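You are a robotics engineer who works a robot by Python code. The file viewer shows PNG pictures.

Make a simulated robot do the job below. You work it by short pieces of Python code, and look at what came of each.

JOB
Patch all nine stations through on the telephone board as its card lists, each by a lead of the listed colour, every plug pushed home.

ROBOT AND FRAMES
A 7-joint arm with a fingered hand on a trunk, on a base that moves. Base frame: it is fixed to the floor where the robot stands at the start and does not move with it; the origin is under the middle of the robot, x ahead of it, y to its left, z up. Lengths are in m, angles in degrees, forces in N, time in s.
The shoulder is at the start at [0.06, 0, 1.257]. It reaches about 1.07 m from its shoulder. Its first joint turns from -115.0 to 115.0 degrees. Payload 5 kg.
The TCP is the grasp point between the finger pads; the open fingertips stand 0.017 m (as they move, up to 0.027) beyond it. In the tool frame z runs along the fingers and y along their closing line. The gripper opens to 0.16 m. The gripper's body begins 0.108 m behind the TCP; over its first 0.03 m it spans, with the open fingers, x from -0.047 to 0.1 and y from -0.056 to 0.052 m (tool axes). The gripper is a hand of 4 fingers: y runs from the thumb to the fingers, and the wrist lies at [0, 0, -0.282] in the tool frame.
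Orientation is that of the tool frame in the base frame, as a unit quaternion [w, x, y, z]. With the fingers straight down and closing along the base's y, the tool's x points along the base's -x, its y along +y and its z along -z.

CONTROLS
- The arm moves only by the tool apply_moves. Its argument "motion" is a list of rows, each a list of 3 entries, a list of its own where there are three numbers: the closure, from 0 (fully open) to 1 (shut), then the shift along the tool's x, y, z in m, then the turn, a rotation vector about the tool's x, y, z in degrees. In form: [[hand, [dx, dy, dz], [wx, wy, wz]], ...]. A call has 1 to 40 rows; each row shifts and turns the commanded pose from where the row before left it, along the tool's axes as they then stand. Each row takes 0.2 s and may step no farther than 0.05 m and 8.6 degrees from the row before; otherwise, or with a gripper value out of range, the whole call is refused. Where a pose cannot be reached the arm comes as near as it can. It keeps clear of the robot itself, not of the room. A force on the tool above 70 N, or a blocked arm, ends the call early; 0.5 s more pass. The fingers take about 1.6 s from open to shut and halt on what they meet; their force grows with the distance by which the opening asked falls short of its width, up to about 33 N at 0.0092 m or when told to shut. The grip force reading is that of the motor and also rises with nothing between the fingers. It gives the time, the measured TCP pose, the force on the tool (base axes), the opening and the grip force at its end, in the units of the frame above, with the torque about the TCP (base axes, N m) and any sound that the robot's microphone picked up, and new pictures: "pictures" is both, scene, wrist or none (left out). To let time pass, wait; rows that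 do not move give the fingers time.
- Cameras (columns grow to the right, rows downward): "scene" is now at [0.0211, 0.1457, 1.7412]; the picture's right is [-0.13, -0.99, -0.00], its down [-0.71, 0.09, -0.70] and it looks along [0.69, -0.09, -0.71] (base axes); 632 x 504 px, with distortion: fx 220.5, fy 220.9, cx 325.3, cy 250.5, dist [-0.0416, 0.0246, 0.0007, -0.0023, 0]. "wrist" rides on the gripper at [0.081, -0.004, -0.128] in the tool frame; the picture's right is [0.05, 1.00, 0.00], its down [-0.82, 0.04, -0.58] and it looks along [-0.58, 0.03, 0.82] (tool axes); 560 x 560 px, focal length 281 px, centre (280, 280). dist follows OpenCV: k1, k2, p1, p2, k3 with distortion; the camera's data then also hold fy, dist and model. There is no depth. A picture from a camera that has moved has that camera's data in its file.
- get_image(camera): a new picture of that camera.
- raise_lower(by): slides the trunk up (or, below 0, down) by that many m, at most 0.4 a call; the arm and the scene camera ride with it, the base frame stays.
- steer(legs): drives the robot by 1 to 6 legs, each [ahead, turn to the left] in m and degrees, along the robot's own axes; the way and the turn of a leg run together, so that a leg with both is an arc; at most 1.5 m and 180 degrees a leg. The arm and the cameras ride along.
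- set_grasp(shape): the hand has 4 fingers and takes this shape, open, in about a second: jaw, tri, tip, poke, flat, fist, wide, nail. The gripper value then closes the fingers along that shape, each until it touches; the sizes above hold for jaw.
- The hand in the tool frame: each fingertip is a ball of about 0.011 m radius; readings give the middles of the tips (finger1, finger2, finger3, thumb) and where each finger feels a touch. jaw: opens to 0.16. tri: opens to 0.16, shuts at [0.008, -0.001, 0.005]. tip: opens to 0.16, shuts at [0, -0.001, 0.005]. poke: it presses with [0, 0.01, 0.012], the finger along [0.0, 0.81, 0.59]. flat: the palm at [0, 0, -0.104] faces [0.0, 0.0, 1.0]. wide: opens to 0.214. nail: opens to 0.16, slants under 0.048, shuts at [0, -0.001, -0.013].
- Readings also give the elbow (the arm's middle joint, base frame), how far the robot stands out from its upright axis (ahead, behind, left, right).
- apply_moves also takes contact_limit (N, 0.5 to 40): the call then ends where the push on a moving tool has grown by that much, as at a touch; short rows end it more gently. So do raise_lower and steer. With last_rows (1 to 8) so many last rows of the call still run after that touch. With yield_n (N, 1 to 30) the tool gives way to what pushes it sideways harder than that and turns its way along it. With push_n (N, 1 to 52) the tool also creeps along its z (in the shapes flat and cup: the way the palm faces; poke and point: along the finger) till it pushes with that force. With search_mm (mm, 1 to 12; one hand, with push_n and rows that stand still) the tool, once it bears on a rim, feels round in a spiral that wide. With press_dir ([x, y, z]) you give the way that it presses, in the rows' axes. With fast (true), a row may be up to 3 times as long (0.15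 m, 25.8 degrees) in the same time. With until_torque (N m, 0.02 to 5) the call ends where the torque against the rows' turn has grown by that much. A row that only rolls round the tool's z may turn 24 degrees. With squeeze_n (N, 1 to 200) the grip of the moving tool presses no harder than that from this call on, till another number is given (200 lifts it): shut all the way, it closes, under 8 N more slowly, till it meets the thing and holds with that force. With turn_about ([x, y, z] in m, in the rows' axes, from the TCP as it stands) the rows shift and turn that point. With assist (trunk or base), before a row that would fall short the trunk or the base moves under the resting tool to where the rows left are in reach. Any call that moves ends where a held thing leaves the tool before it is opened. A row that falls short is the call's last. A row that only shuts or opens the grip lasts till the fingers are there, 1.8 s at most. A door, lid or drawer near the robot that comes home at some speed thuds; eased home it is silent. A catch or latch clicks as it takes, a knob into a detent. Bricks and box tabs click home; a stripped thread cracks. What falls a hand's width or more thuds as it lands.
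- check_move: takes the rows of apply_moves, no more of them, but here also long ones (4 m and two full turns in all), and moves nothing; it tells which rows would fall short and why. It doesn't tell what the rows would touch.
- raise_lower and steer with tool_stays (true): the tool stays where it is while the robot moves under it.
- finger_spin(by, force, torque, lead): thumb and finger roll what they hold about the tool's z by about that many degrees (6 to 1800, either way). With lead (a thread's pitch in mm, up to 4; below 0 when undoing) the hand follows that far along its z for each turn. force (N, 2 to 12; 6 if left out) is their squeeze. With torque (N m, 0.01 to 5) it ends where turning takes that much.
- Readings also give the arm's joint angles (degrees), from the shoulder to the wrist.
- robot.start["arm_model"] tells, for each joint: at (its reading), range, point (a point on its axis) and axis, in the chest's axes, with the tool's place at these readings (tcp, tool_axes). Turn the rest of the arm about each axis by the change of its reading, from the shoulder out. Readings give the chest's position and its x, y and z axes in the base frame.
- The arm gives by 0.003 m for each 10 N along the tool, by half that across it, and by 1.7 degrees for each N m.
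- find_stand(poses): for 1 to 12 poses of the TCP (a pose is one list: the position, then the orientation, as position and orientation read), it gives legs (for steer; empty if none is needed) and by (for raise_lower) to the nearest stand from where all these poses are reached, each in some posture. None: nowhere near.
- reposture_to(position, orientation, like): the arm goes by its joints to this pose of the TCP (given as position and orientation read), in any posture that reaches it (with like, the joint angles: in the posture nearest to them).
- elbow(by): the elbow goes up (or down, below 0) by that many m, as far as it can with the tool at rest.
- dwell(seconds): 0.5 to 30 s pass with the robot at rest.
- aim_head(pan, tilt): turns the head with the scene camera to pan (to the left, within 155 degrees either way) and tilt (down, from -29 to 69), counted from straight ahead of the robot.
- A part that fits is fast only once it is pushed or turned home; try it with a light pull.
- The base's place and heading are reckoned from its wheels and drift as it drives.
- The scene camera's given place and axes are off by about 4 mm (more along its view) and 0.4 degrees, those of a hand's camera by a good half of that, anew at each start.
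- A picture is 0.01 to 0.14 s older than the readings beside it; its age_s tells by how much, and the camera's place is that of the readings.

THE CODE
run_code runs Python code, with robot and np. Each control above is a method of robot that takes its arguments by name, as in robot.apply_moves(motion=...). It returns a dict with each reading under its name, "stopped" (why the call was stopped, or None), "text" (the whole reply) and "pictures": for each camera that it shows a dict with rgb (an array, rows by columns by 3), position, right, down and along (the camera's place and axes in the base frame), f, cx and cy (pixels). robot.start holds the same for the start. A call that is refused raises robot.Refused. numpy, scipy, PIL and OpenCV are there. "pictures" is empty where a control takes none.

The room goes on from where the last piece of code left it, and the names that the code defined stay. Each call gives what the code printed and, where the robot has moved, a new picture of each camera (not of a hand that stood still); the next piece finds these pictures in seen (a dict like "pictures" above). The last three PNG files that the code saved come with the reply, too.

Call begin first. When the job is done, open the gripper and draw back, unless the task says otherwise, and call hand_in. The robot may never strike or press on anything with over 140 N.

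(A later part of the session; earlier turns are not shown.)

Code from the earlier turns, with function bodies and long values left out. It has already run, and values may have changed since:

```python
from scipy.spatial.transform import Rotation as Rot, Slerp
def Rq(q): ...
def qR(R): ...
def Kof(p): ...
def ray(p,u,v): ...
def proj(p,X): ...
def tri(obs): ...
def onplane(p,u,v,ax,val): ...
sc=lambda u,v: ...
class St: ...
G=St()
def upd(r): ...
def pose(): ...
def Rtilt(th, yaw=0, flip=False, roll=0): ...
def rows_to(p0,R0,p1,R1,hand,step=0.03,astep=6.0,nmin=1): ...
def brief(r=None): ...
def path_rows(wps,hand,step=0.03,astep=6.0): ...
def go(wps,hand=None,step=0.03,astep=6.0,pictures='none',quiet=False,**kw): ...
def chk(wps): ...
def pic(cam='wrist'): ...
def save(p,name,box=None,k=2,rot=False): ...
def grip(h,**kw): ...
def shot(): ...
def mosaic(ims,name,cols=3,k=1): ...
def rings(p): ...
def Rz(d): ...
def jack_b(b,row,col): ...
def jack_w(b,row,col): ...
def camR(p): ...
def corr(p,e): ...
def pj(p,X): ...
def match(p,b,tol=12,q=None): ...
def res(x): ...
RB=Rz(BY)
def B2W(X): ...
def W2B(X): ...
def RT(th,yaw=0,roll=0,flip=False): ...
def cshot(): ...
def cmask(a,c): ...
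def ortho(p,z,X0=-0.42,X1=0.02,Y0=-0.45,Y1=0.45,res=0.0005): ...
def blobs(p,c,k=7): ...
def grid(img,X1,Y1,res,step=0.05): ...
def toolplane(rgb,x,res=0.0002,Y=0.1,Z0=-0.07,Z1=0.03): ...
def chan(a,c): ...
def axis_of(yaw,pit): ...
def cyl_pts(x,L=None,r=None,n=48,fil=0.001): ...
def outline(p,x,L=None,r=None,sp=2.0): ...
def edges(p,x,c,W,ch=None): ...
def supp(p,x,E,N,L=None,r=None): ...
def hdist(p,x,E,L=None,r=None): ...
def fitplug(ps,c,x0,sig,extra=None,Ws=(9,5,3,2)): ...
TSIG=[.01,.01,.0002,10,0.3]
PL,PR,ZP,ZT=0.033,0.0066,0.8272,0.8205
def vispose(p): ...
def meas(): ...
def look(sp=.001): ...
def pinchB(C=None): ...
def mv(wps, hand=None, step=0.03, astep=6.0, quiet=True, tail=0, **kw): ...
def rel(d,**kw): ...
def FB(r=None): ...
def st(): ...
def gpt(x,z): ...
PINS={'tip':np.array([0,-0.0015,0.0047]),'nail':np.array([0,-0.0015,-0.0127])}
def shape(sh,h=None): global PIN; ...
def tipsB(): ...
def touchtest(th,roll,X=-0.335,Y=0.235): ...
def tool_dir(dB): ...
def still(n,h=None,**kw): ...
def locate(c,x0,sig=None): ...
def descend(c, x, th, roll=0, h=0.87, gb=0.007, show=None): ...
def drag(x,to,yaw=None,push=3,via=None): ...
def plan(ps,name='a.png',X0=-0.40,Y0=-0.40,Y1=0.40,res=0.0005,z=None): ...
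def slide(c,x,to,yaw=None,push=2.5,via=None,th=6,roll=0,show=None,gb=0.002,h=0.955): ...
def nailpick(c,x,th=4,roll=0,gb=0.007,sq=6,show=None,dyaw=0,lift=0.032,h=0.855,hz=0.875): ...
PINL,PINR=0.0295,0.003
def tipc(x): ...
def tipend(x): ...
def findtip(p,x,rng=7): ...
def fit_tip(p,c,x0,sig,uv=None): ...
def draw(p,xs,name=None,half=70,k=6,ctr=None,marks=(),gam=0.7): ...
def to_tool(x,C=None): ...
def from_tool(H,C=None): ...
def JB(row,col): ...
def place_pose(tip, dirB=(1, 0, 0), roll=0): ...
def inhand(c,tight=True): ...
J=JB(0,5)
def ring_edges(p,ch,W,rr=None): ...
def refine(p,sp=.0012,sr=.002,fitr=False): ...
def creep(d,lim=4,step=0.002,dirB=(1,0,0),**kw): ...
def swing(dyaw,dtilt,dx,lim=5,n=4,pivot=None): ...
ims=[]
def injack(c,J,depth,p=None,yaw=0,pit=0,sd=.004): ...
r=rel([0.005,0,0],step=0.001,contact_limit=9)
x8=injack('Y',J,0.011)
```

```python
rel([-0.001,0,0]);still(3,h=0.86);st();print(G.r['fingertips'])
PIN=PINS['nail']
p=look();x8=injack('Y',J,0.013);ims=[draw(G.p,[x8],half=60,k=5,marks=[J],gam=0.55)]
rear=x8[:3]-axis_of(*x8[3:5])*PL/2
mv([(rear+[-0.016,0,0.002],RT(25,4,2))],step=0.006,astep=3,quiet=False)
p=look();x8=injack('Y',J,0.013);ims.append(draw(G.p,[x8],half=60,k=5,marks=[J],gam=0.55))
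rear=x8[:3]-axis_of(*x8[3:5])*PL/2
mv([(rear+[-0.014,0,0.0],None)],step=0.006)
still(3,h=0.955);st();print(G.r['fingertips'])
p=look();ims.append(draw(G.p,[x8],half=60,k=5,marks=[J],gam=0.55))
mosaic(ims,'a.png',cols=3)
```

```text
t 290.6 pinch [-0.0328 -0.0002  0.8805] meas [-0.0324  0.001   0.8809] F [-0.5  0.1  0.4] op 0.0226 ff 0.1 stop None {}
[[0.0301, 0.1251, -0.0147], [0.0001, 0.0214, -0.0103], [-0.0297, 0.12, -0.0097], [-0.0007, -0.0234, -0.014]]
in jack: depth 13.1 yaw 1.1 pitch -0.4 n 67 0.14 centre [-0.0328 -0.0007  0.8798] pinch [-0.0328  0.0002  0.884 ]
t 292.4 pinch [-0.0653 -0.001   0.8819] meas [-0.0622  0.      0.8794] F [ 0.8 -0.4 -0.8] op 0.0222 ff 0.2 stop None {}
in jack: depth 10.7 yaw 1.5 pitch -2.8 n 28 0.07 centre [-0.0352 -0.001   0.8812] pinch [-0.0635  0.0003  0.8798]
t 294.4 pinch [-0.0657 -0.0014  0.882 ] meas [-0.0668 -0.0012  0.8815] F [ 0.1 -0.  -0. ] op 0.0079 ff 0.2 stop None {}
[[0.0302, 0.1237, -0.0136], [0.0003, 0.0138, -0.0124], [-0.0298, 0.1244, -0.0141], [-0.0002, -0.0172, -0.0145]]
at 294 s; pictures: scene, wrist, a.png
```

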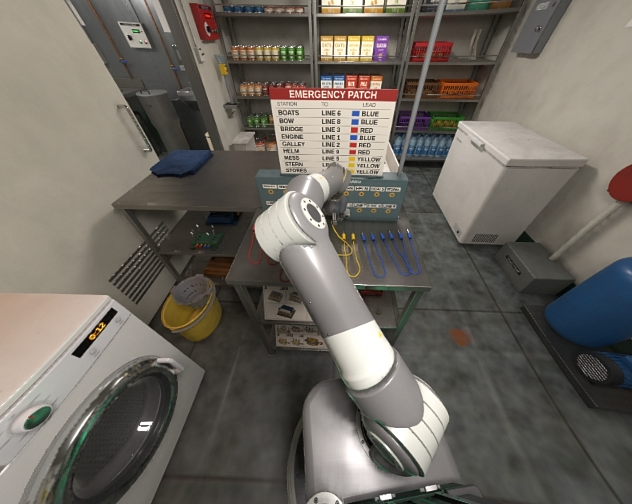

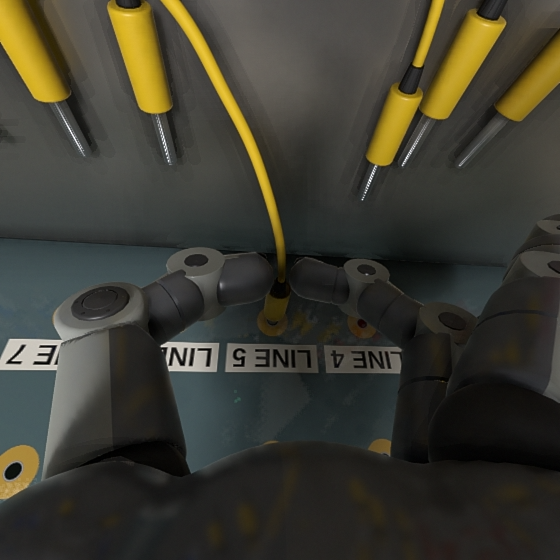

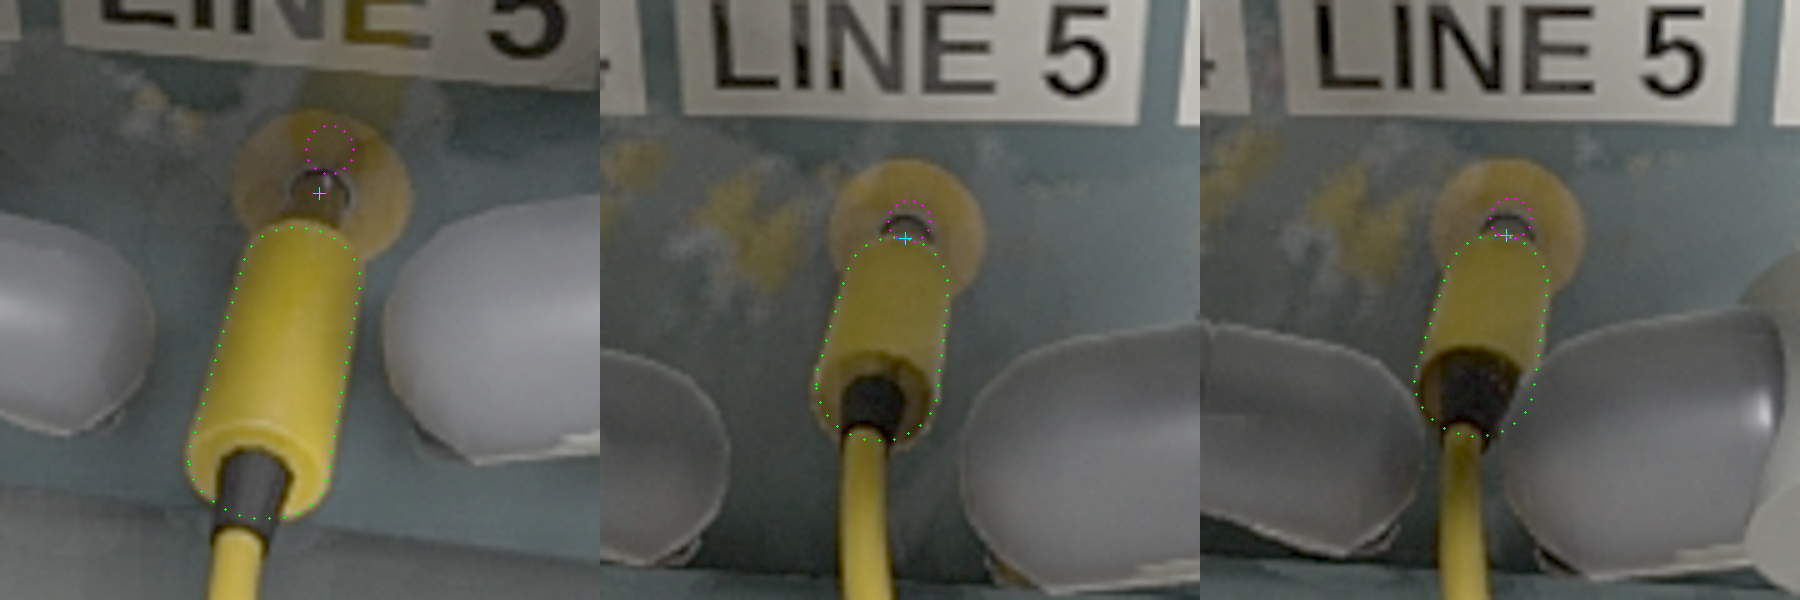

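```python
mv([([pinchB()[0],J[1]-0.0005,J[2]],None)],hand=0.962,tail=1)
for k in range(9):
    r=rel([0.004,0,0],step=0.002,contact_limit=14,tail=0);st()
    extra=[l for l in r['text'].split('\n') if 'click' in l or 'sound' in l]
    if extra: print(extra)
    if r['stopped'] or FB()[0]<-18: break
print(r['text'])
p=look();x8=injack('Y',J,0.028);draw(G.p,[x8],'a.png',half=60,k=7,marks=[J],gam=0.55)
```

```text
t 295.7 pinch [-0.0615 -0.0005  0.8794] meas [-0.0598 -0.      0.8818] F [0.  0.4 0.3] op 0.0057 ff 0.0 stop None {}
t 296.6 pinch [-0.0575 -0.0005  0.8794] meas [-0.0582 -0.0002  0.8798] F [-0.1 -0.2  0.5] op 0.0057 ff 0.0 stop None {}
t 297.4 pinch [-0.0535 -0.0005  0.8794] meas [-0.0539 -0.0005  0.8812] F [-2.2 -0.9  0.2] op 0.0061 ff 0.1 stop None {'touch': [None, [-0.0043, 0.0058, -0.0102], None, [-0.0062, -0.0066, -0.0099]]}
t 298.6 pinch [-0.0495 -0.0005  0.8794] meas [-0.0502 -0.0011  0.8807] F [-2.9 -0.6  1.8] op 0.0075 ff 0.0 stop None {'touch': [None, [-0.0051, 0.0074, -0.0101], None, [-0.005, -0.0058, -0.0097]]}
t 299.5 pinch [-0.0455 -0.0005  0.8794] meas [-0.049  -0.0002  0.8824] F [-7.5 -0.3 -0.3] op 0.0068 ff 0.1 stop None {'touch': [None, [-0.0055, 0.0066, -0.0098], None, [-0.0038, -0.0058, -0.0112]]}
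t 300.4 pinch [-0.0415 -0.0005  0.8794] meas [-0.0429 -0.0013  0.882 ] F [-5.2 -1.4  1.4] op 0.0064 ff 0.0 stop None {'touch': [None, [0.0, 0.0068, -0.0103], None, [-0.0004, -0.0064, -0.0119]]}
t 301.3 pinch [-0.0375 -0.0005  0.8794] meas [-0.0381 -0.0017  0.8814] F [-5.1 -1.1  1.5] op 0.0077 ff 0.0 stop None {'touch': [None, [0.0011, 0.0068, -0.011], None, [-0.0008, -0.0069, -0.0105]]}
t 302.2 pinch [-0.0335 -0.0005  0.8794] meas [-0.0365 -0.0004  0.8819] F [-7.3 -1.5  1.2] op 0.0086 ff 9.3 stop None {'touch': [None, [0.001, 0.0066, -0.0116], None, [-0.0005, -0.0072, -0.0107]]}
t 303.1 pinch [-0.0295 -0.0005  0.8794] meas [-0.0341 -0.0004  0.8831] F [-13.7   0.    0.4] op 0.0088 ff 11.4 stop None {'touch': [None, [0.0009, 0.0067, -0.0122], [-0.0383, 0.1017, 0.0053], [-0.0001, -0.0066, -0.0118]]}
clock: 303.1
position: [0.6741, 0.0216, 0.8711]
orientation: [0.219, 0.048, 0.975, 0.007]
force: [-13.5, 2.4, 0.4]
moment: [-0.01, -0.17, 0.24]
opening: 0.0088
finger_force: 11.4
shape: nail
fingertips: [[0.0298, 0.1013, 0.0018], [0.0004, 0.0151, -0.0124], [-0.0303, 0.1025, 0.0012], [-0.0002, -0.0163, -0.0152]]
touch: [-, [0.0009, 0.0067, -0.0122], [-0.0383, 0.1017, 0.0053], [-0.0001, -0.0066, -0.0118]]
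joint angles: [-34.1, 52.8, -57.1, 76.2, -107.8, -59.8, 82.3]
elbow: [0.1928, 0.1523, 1.2073]
joints allow a turn about the tool's z of: [90.0, -280.0]
trunk travel left (down, up): [-0.598, 0.392]
robot x, y, heading: [-0.1555, -0.003, 0.1]
stands out: [0.879, 0.302, 0.345, 0.345]
chest position: [-0.1545, 0.0005, 0.9895]
chest axes: [[1.0, 0.003, 0.0009], [-0.003, 1.0, -0.0003], [-0.0009, 0.0003, 1.0]]
head pan, tilt: [-7.6, 45.4]
in jack: depth 21.3 yaw -1.4 pitch 2.7 n 23 0.27 centre [-0.0247  0.0006  0.8783] pinch [-0.0346 -0.0002  0.8818]
at 303 s; pictures: scene, wrist, a.png
```

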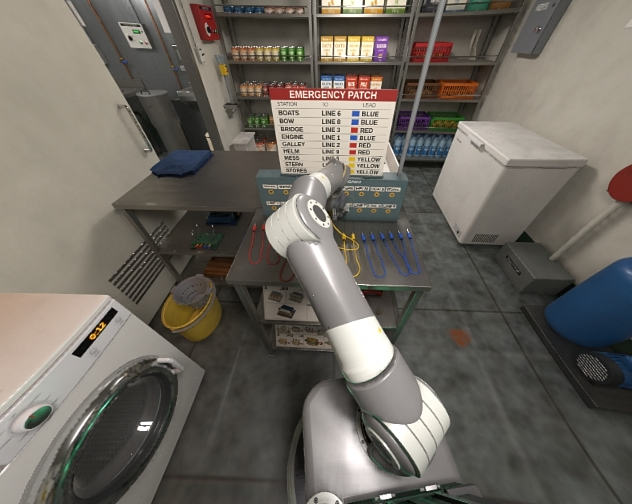

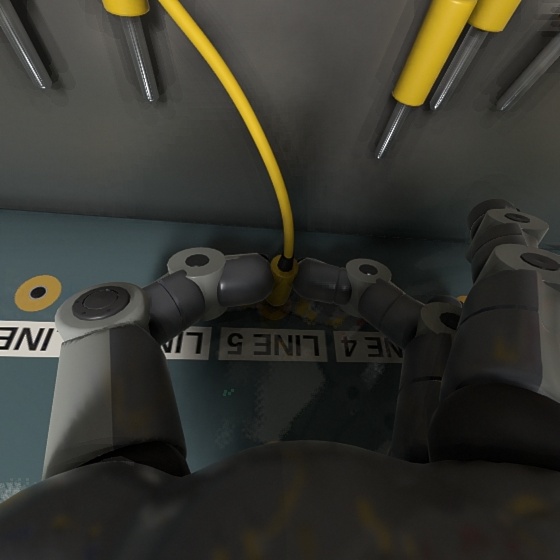

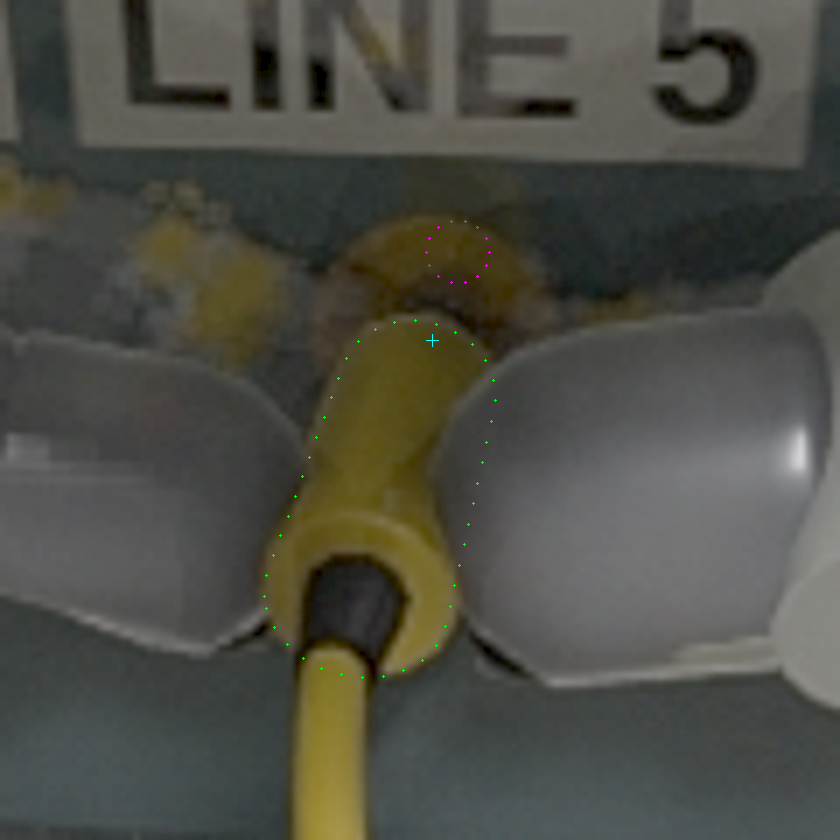

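```python
def sounds(r): return [l for l in r['text'].split('\n') if any(w in l for w in('click','sound','thud','crack','heard'))]
G.C=meas();still(1,h=0.86);rel([-0.006,0,0])
mv([([-0.049,J[1],J[2]+0.0005],RT(18,8,0))],step=0.006,astep=3,quiet=False,tail=1)
p=look();x8=injack('Y',J,0.021);ims=[draw(G.p,[x8],half=60,k=5,marks=[J],gam=0.55)]
rear=tipend(x8)[0]-PINL-PL
mv([([rear-0.007,J[1],J[2]+0.0005],None)],step=0.006,tail=1)
still(2,h=1.0,squeeze_n=22);st()
p=look();ims.append(draw(G.p,[x8],half=60,k=5,marks=[J],gam=0.55))
for k in range(7):
    r=rel([0.003,0,0],step=0.0015);st();print(sounds(r))
    if r['stopped'] or FB()[0]<-17: break
p=look();x8=injack('Y',J,0.028);ims.append(draw(G.p,[x8],half=60,k=5,marks=[J],gam=0.55))
mosaic(ims,'a.png',cols=3)
```

```text
t 307.6 pinch [-0.049  -0.      0.8799] meas [-0.0441  0.0008  0.878 ] F [ 0.4 -0.2  0. ] op 0.0227 ff 0.0 stop None {}
in jack: depth 17.1 yaw -0.7 pitch -1.6 n 44 0.22 centre [-0.0289  0.0005  0.8803] pinch [-0.0458  0.0021  0.8781]
t 310.5 pinch [-0.0524 -0.      0.8799] meas [-0.0518 -0.0012  0.8801] F [-0.4  0.6  0.2] op 0.001 ff 21.2 stop None {'touch': [None, [-0.0002, 0.0023, -0.0125], None, [-0.0021, -0.0053, -0.0124]]}
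t 311.1 pinch [-0.0492 -0.0005  0.8793] meas [-0.0512 -0.0013  0.8798] F [-9.2 -0.6 -0.5] op 0.001 ff 22.0 stop None {'touch': [None, [-0.001, 0.0022, -0.013], None, [-0.0033, -0.0061, -0.0136]]}
[]
t 311.8 pinch [-0.0462 -0.0005  0.8793] meas [-0.051  -0.0031  0.8796] F [-15.8   1.    0. ] op 0.001 ff 21.8 stop None {'touch': [None, [-0.0019, 0.0025, -0.0144], None, [-0.005, -0.0064, -0.0136]]}
[]
t 312.5 pinch [-0.0432 -0.0005  0.8793] meas [-0.0469 -0.002   0.8789] F [-11.2   0.5   0.1] op 0.001 ff 22.5 stop None {'touch': [None, [-0.0009, 0.002, -0.0134], None, [-0.0039, -0.0063, -0.0126]]}
[]
t 313.2 pinch [-0.0402 -0.0005  0.8793] meas [-0.0443 -0.0015  0.8804] F [-13.    0.6  -0.3] op 0.001 ff 21.6 stop None {'touch': [None, [-0.0007, 0.002, -0.0139], None, [-0.0046, -0.0054, -0.013]]}
[]
t 313.8 pinch [-0.0372 -0.0005  0.8793] meas [-0.0417 -0.001   0.8789] F [-11.9  -0.6   0.2] op 0.001 ff 22.1 stop None {'touch': [None, [-0.0003, 0.0018, -0.0135], None, [-0.0042, -0.006, -0.0133]], 'heard': 'snap'}
['heard: snap']
OFF by [-0.0071  0.0003 -0.0006]
t 314.5 pinch [-0.0412 -0.0014  0.8787] meas [-0.0412 -0.0014  0.8787] F [-22.7   1.9  -0.8] op 0.0011 ff 22.1 stop None {'touch': [None, [-0.0013, 0.0021, -0.0128], None, [-0.0049, -0.0071, -0.0133]]}
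[]
in jack: depth 28.0 yaw -0.5 pitch -0.2 n 8 0.17 centre [-0.018   0.0002  0.8795] pinch [-0.0413 -0.0005  0.8792]
at 315 s; pictures: scene, wrist, a.png
```

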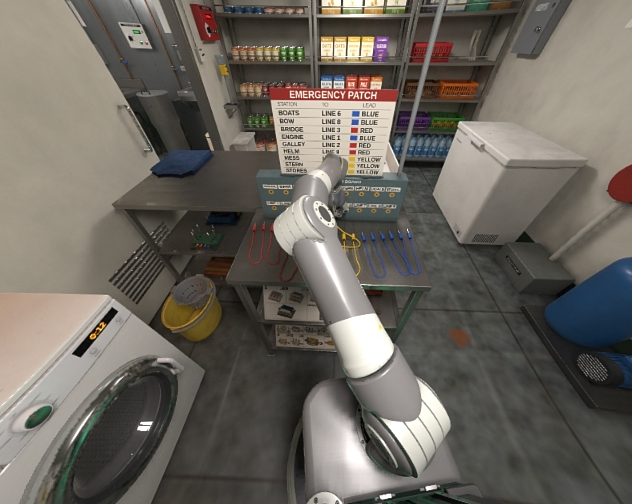

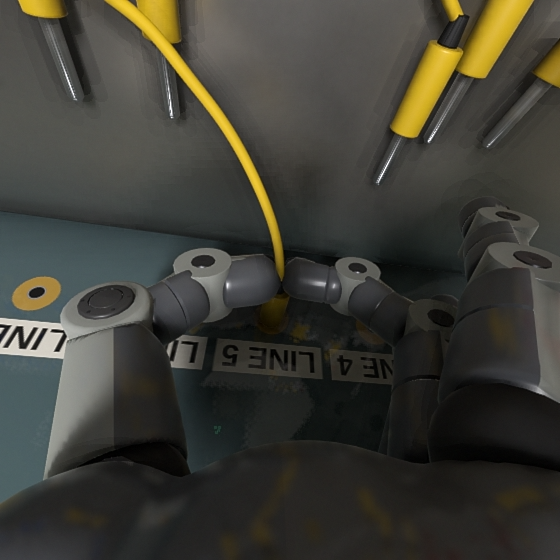

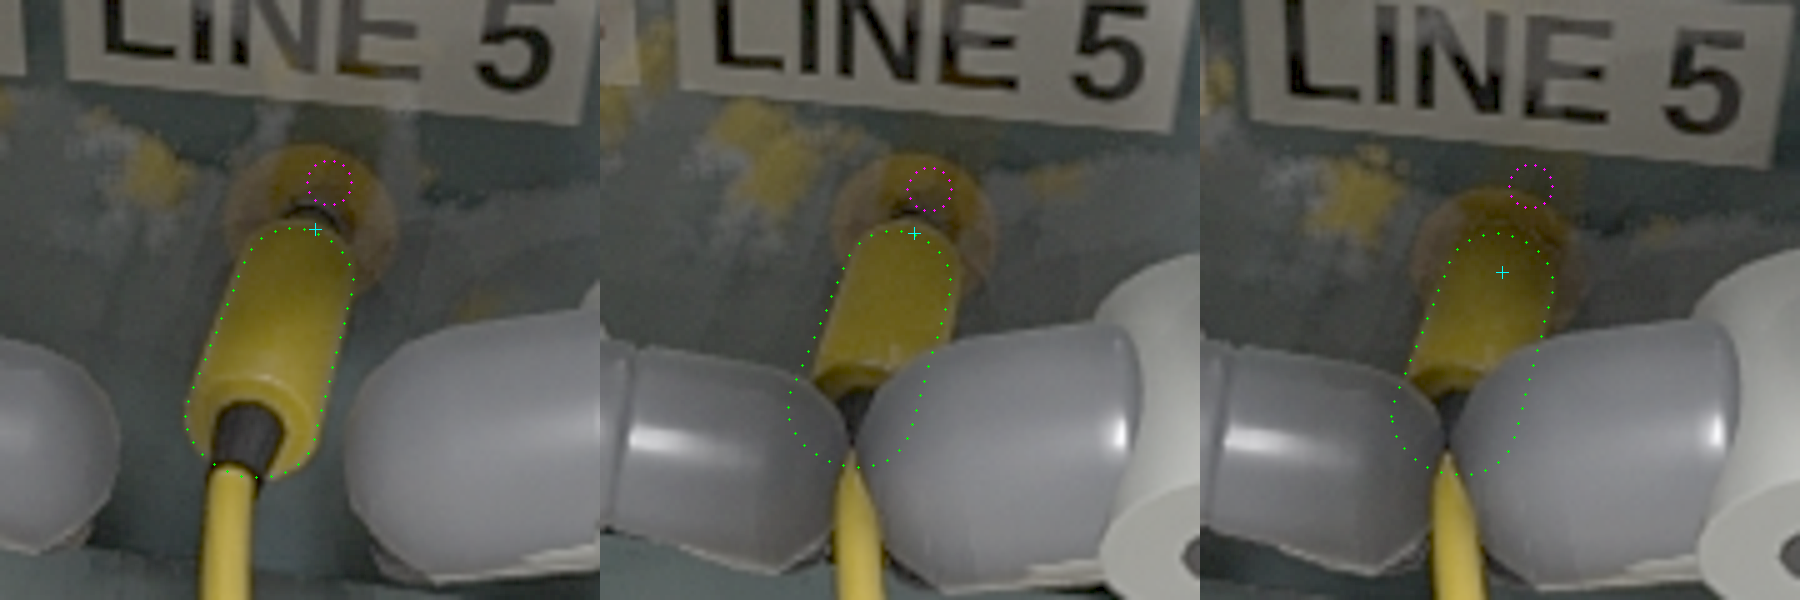

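```python
rel([-0.006,0,0],step=0.003);st()
still(1,h=0.86);G.C=meas();mv([(pinchB()+[-0.012,0,0.012],None),(pinchB()+[-0.03,0,0.05],None)],step=0.012)
mv([([-0.075,0.0,0.95],RT(0))],hand=0.5);p=look();x8=injack('Y',J,0.029);a=draw(G.p,[x8],'b.png',half=60,k=7,marks=[J],gam=0.55)
mv([([-0.19,0.0,1.02],RT(-8))],hand=0.0);p=look();plan([p],Y0=-0.3,Y1=0.3)
```

```text
t 315.2 pinch [-0.0473 -0.0005  0.8792] meas [-0.0418 -0.0011  0.8788] F [-7.3  0.3  0.8] op 0.0009 ff 22.3 stop None {'touch': [None, [-0.0017, 0.0025, -0.0138], None, [-0.004, -0.0046, -0.0125]]}
in jack: depth 34.7 yaw 1.3 pitch -3.7 n 36 0.2 centre [-0.0112 -0.0003  0.8802] pinch [-0.073  -0.0004  0.9503]
at 321 s; pictures: scene, wrist, b.png, a.png
```

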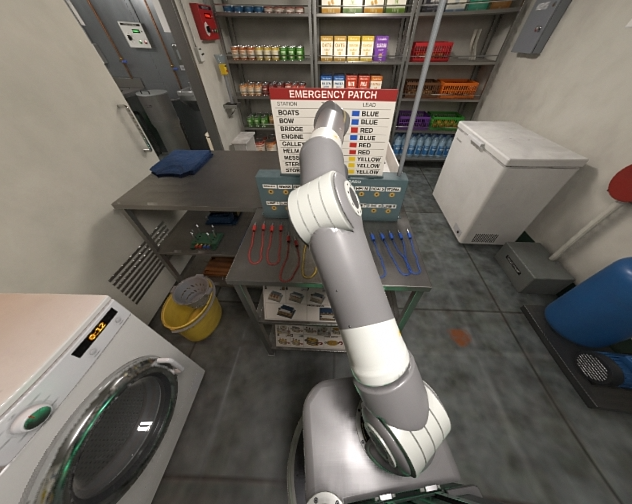

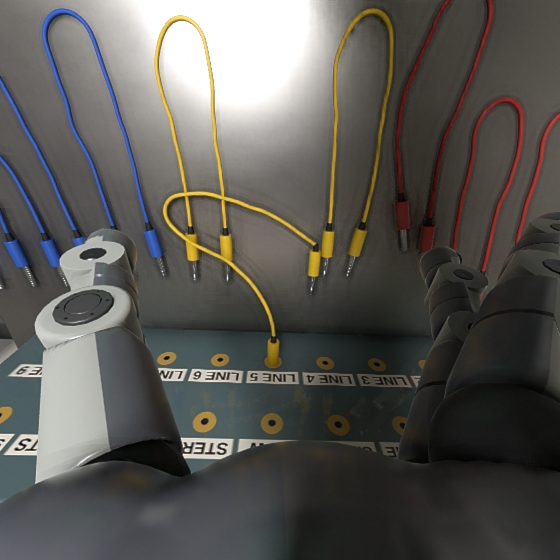

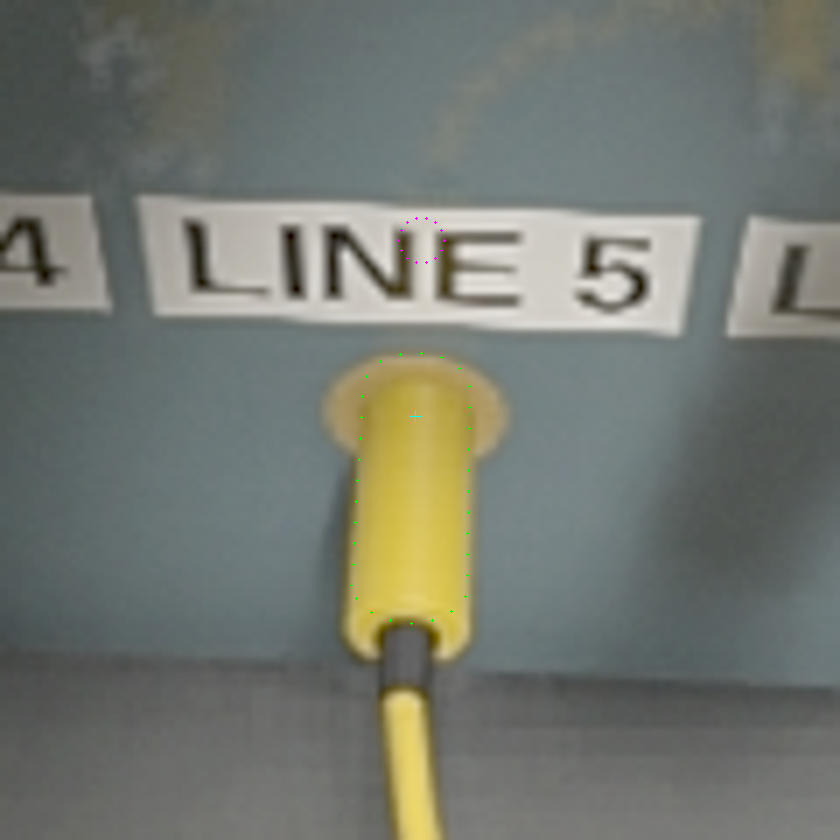

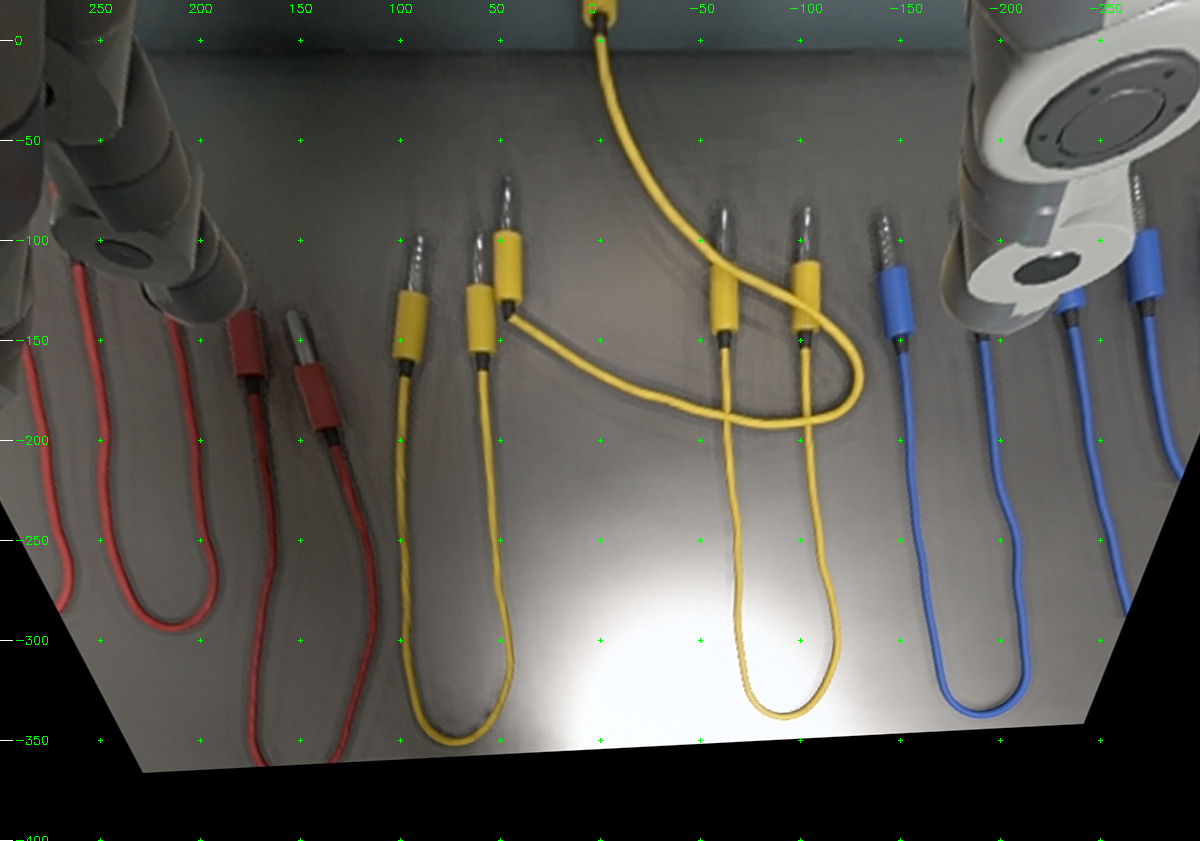

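```python
upd(robot.dwell(seconds=5));p2=look()
print(np.abs(p2['rgb'].astype(int)-p['rgb']).max(2).__gt__(50).sum())
mv([([-0.12,0.0,0.93],RT(0))],hand=0.0);p=look();save(p,'a.png',k=2,rot=True,box=(0,0,560,420))
mv([([-0.19,0.0,0.90],RT(25))],hand=0.0);p=look();save(p,'b.png',k=2,rot=True,box=(0,0,560,420))
```

```text
162
at 329 s; pictures: scene, wrist, a.png, b.png
```

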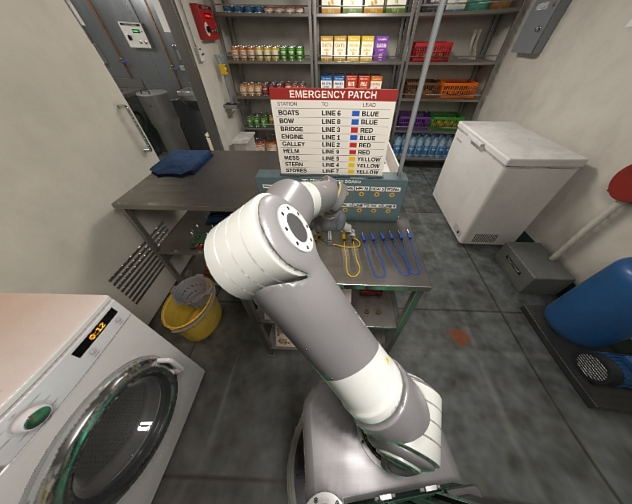

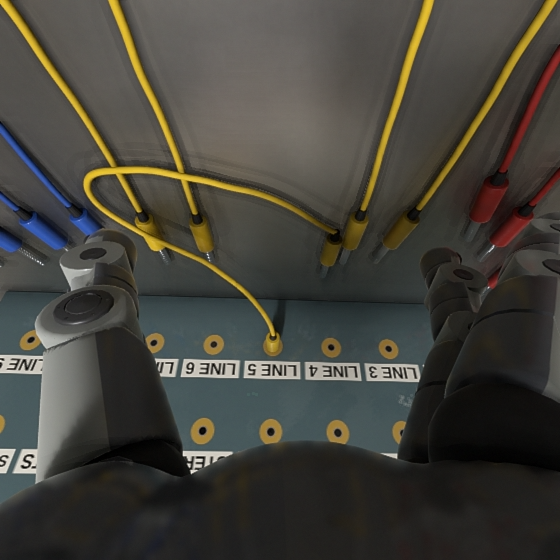

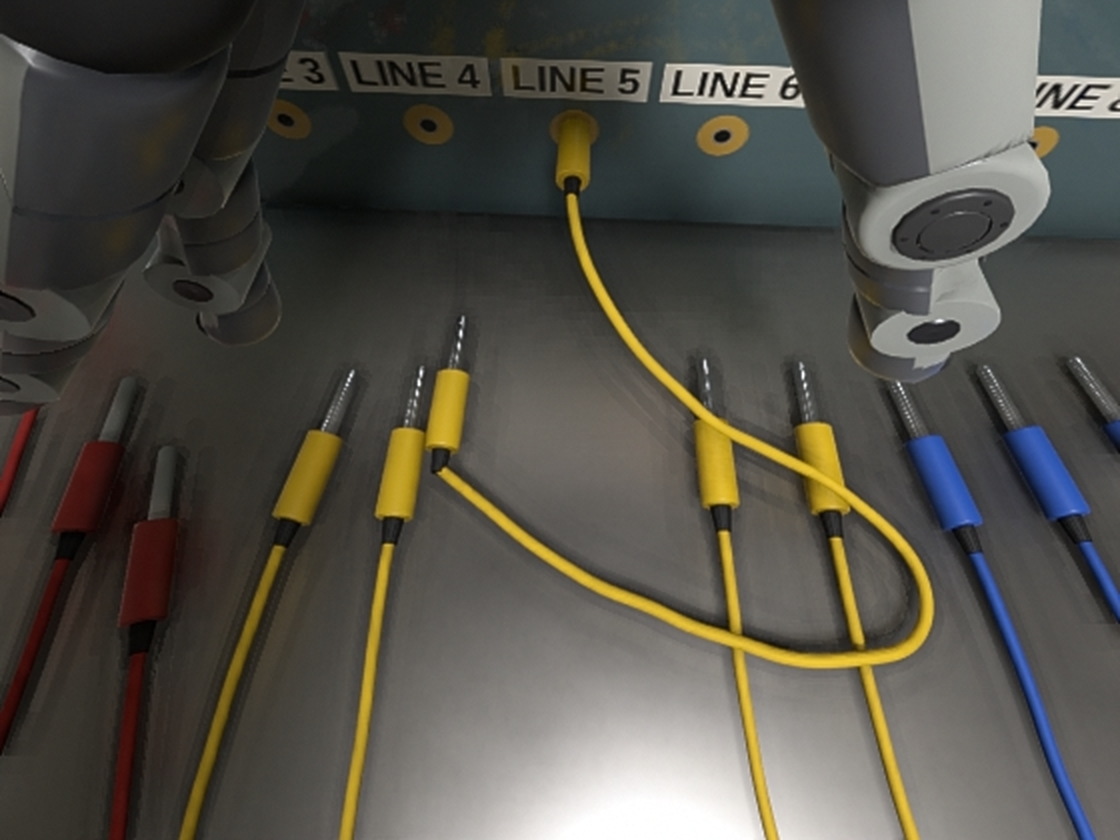

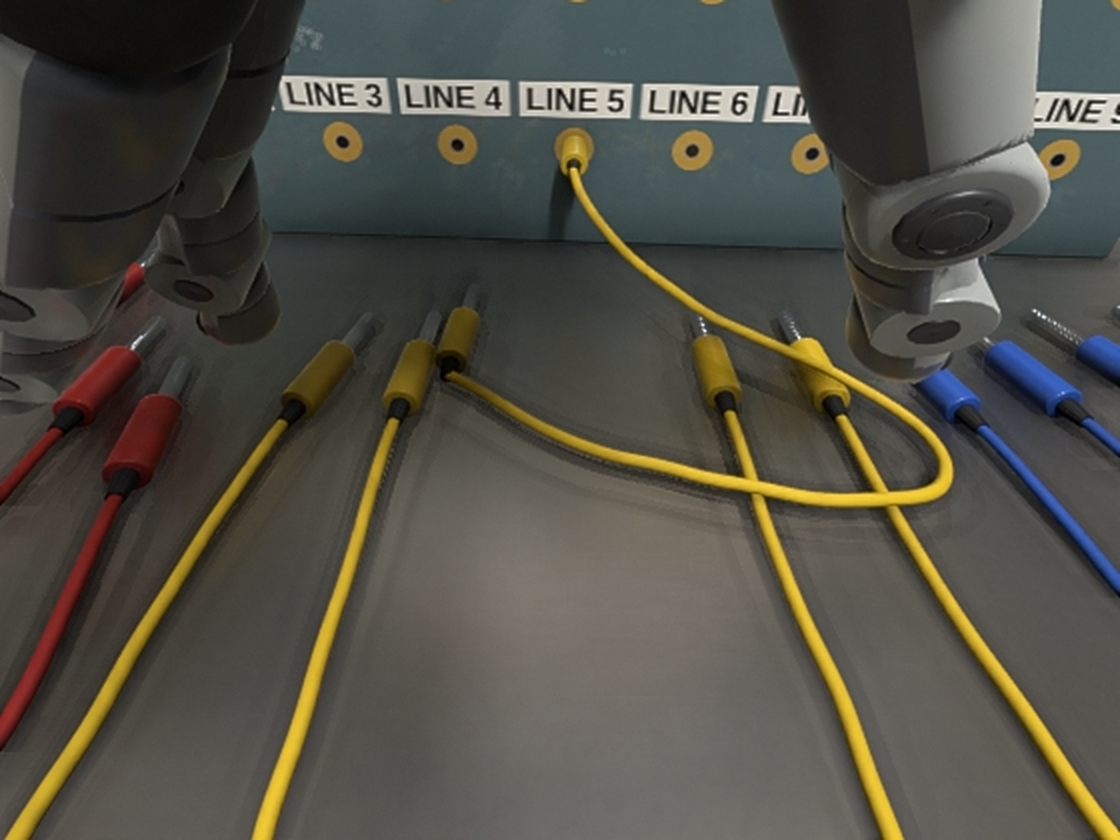

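```python
mv([([-0.15,0.03,0.93],RT(6))],hand=0.5)
shape('tip',0.8)
ims=[]
p=look();xa,i=fitplug(p,'Y',[-0.113,0.046,ZP,0,0],[.004,.002,.0002,5,.3],Ws=(3,2,2));print(xa,i['n'],i['med']);ims.append(draw(p,[xa],half=70,k=5))
mv([(np.r_[xa[0]+0.004,xa[1],0.872],RT(6))],step=0.025)
p=look();xa,i=fitplug(p,'Y',xa,[.004,.002,.0002,5,.3],Ws=(3,2,2));print(xa,i['n'],i['med']);ims.append(draw(p,[xa],half=70,k=5))
mosaic(ims,'a.png',cols=2)
```

```text
[-0.1146  0.0463  0.8272  1.0395  0.0166] 41 0.002441479575793437
[-0.1146  0.0463  0.8272  0.8787  0.0421] 55 0.014434892858275816
at 336 s; pictures: scene, wrist, a.png
```

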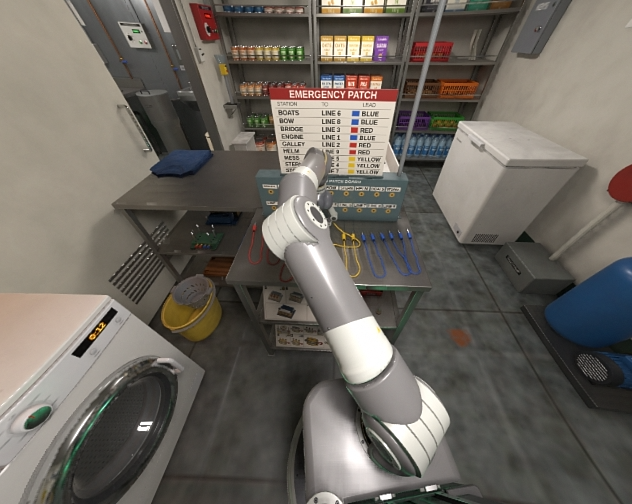

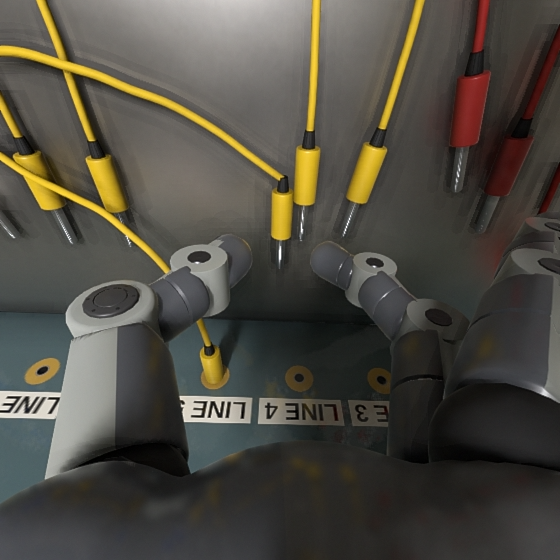

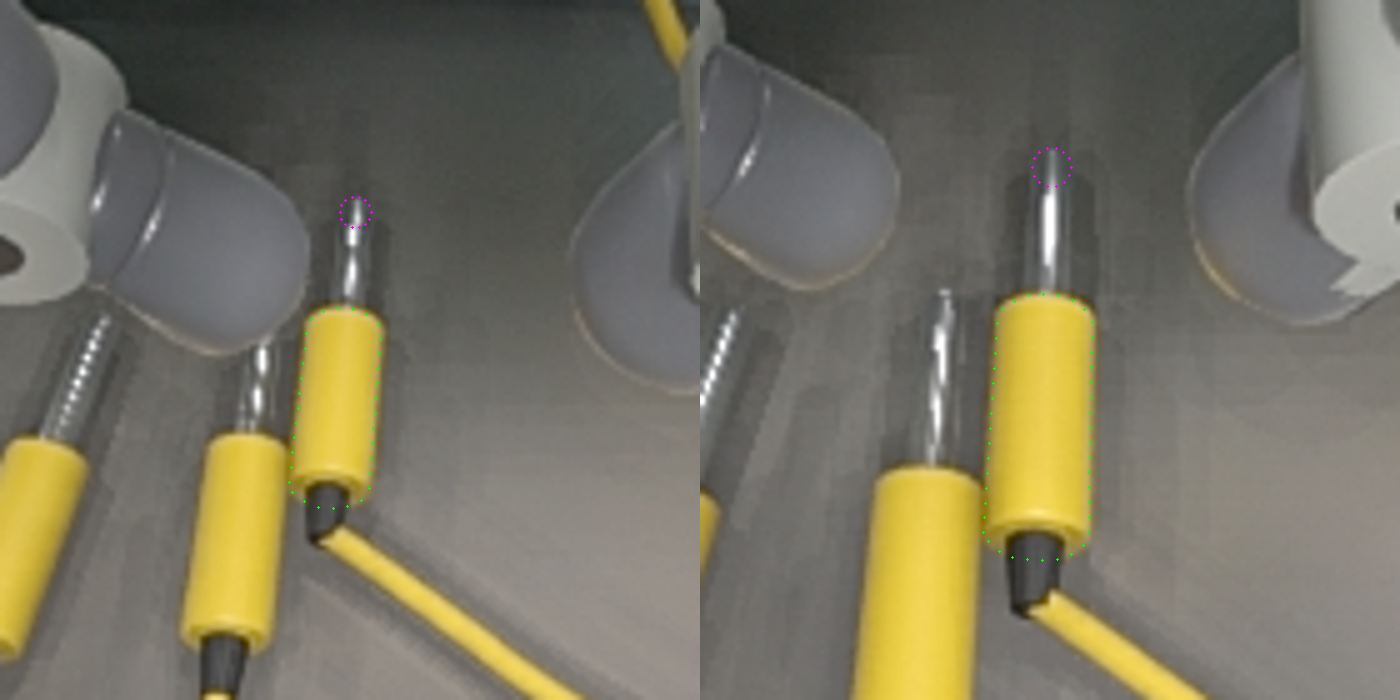

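```python
_fp=fitplug
def locate(c,x0,sig=None,Ws=(9,5,3,2)):
    p=look();x,i=fitplug(p,c,x0,sig or TSIG,Ws=Ws);G.fit=i
    return x
def slide(c,x,to,yaw=None,push=2.5,via=None,th=6,roll=2,show=None,gb=0.002,h=0.97,Ws=(9,5,3,2),hz=0.872,hyaw=None):
    g=lambda x,z:np.r_[(x[:3]-gb*axis_of(x[3],0))[:2],z]
    x=np.array(x,float)
    if G.shape!='tip': shape('tip')
    hy=lambda x: x[3] if hyaw is None else hyaw
    mv([(g(x,hz),RT(th,hy(x),roll))],hand=0.8,step=0.025)
    x=locate(c,x,Ws=Ws);print('plug',x.round(4),G.fit['n'],round(G.fit['med'],2),'rings',G.p['nm'])
    if show is not None: show.append(draw(G.p,[x],half=100,k=3))
    if G.fit['n']<22: print('poor fit');return None
    mv([(g(x,0.850),RT(th,hy(x),roll))],step=0.008,hand=h,tail=1)
    r=mv([(g(x,0.830),None)],step=0.002,contact_limit=3)
    dn=tool_dir([0,0,-1]);still(3,push_n=push,press_dir=dn)
    P0=pinchB();R0=G.C[1];dy=0 if yaw is None else yaw-x[3]
    off=Rz(dy)[:2,:2]@(-gb*axis_of(x[3],0)[:2]);d0=P0[:2]-g(x,0)[:2]
    wps=[(np.r_[np.array(v)+off+d0,P0[2]],None) for v in (via or [])]+[(np.r_[np.array(to)+off+d0,P0[2]],Rz(dy)@R0)]
    r=mv(wps,step=0.007,astep=3,push_n=push,press_dir=dn,tail=1);G.C=meas();st()
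    rel([0,0,0.012],step=0.006);rel([0,0,0.022],step=0.011,hand=0.8,tail=1)
    xn=locate(c,np.array([to[0],to[1],ZP,x[3]+dy,0]));print('now',xn.round(4),G.fit['n'],round(G.fit['med'],2))
    if show is not None: show.append(draw(G.p,[xn],half=100,k=3))
    return xn
def survey(Ys,name='a.png',X=-0.21,z=1.03,**kw):
    ps=[]
    if pinchB()[2]<0.93: rel([0,0,0.93-pinchB()[2]]) if pinchB()[0]<-0.1 else mv([([-0.1,pinchB()[1],0.94],None)])
    for Y in Ys:
        mv([([X,Y,z],RT(-8))],hand=0.0,step=0.04,tail=1);ps.append(look())
    plan(ps,name,Y0=max(-0.4,min(Ys)-0.25),Y1=min(0.4,max(Ys)+0.25),**kw);G.sv=ps
ims=[]
xa=slide('Y',xa,[-0.29,0.0],via=[[-0.12,0.018]],roll=8,show=ims,Ws=(3,2,2),gb=-0.003)
mosaic(ims,'b.png',cols=2)
survey([0.0])
```

```text
plug [-0.1145  0.0463  0.8272  0.9755  0.0648] 55 0.03 rings 3
t 339.7 pinch [-0.1119  0.0462  0.8376] meas [-0.1119  0.0462  0.8376] F [ 0.3 -1.   1.6] op 0.0041 ff 0.0 stop stopped in row 8: the force on the tool changed by as much as was asked; the commanded pose now lies on the row's line, as far along as the tool got {'touch': [None, [0.0025, 0.0093, 0.0135], None, [0.0002, -0.0071, 0.0119]]}
t 347.1 pinch [-0.2873 -0.0007  0.838 ] meas [-0.2873 -0.0007  0.838 ] F [0.2 0.5 2.7] op 0.0044 ff 2.4 stop None {'touch': [None, [0.002, 0.0052, 0.0107], None, [0.0004, -0.0063, 0.0116]]}
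t 348.3 pinch [-0.2883 -0.0003  0.8469] meas [-0.2883 -0.0003  0.8469] F [-0.4 -1.1  0. ] op 0.0055 ff 0.1 stop stopped in row 2: the held thing left the tool; the commanded pose is now the measured one {}
now [-0.289   0.0017  0.8272 -1.4993  0.0109] 54 0.01
at 352 s; pictures: scene, wrist, b.png, a.png
```

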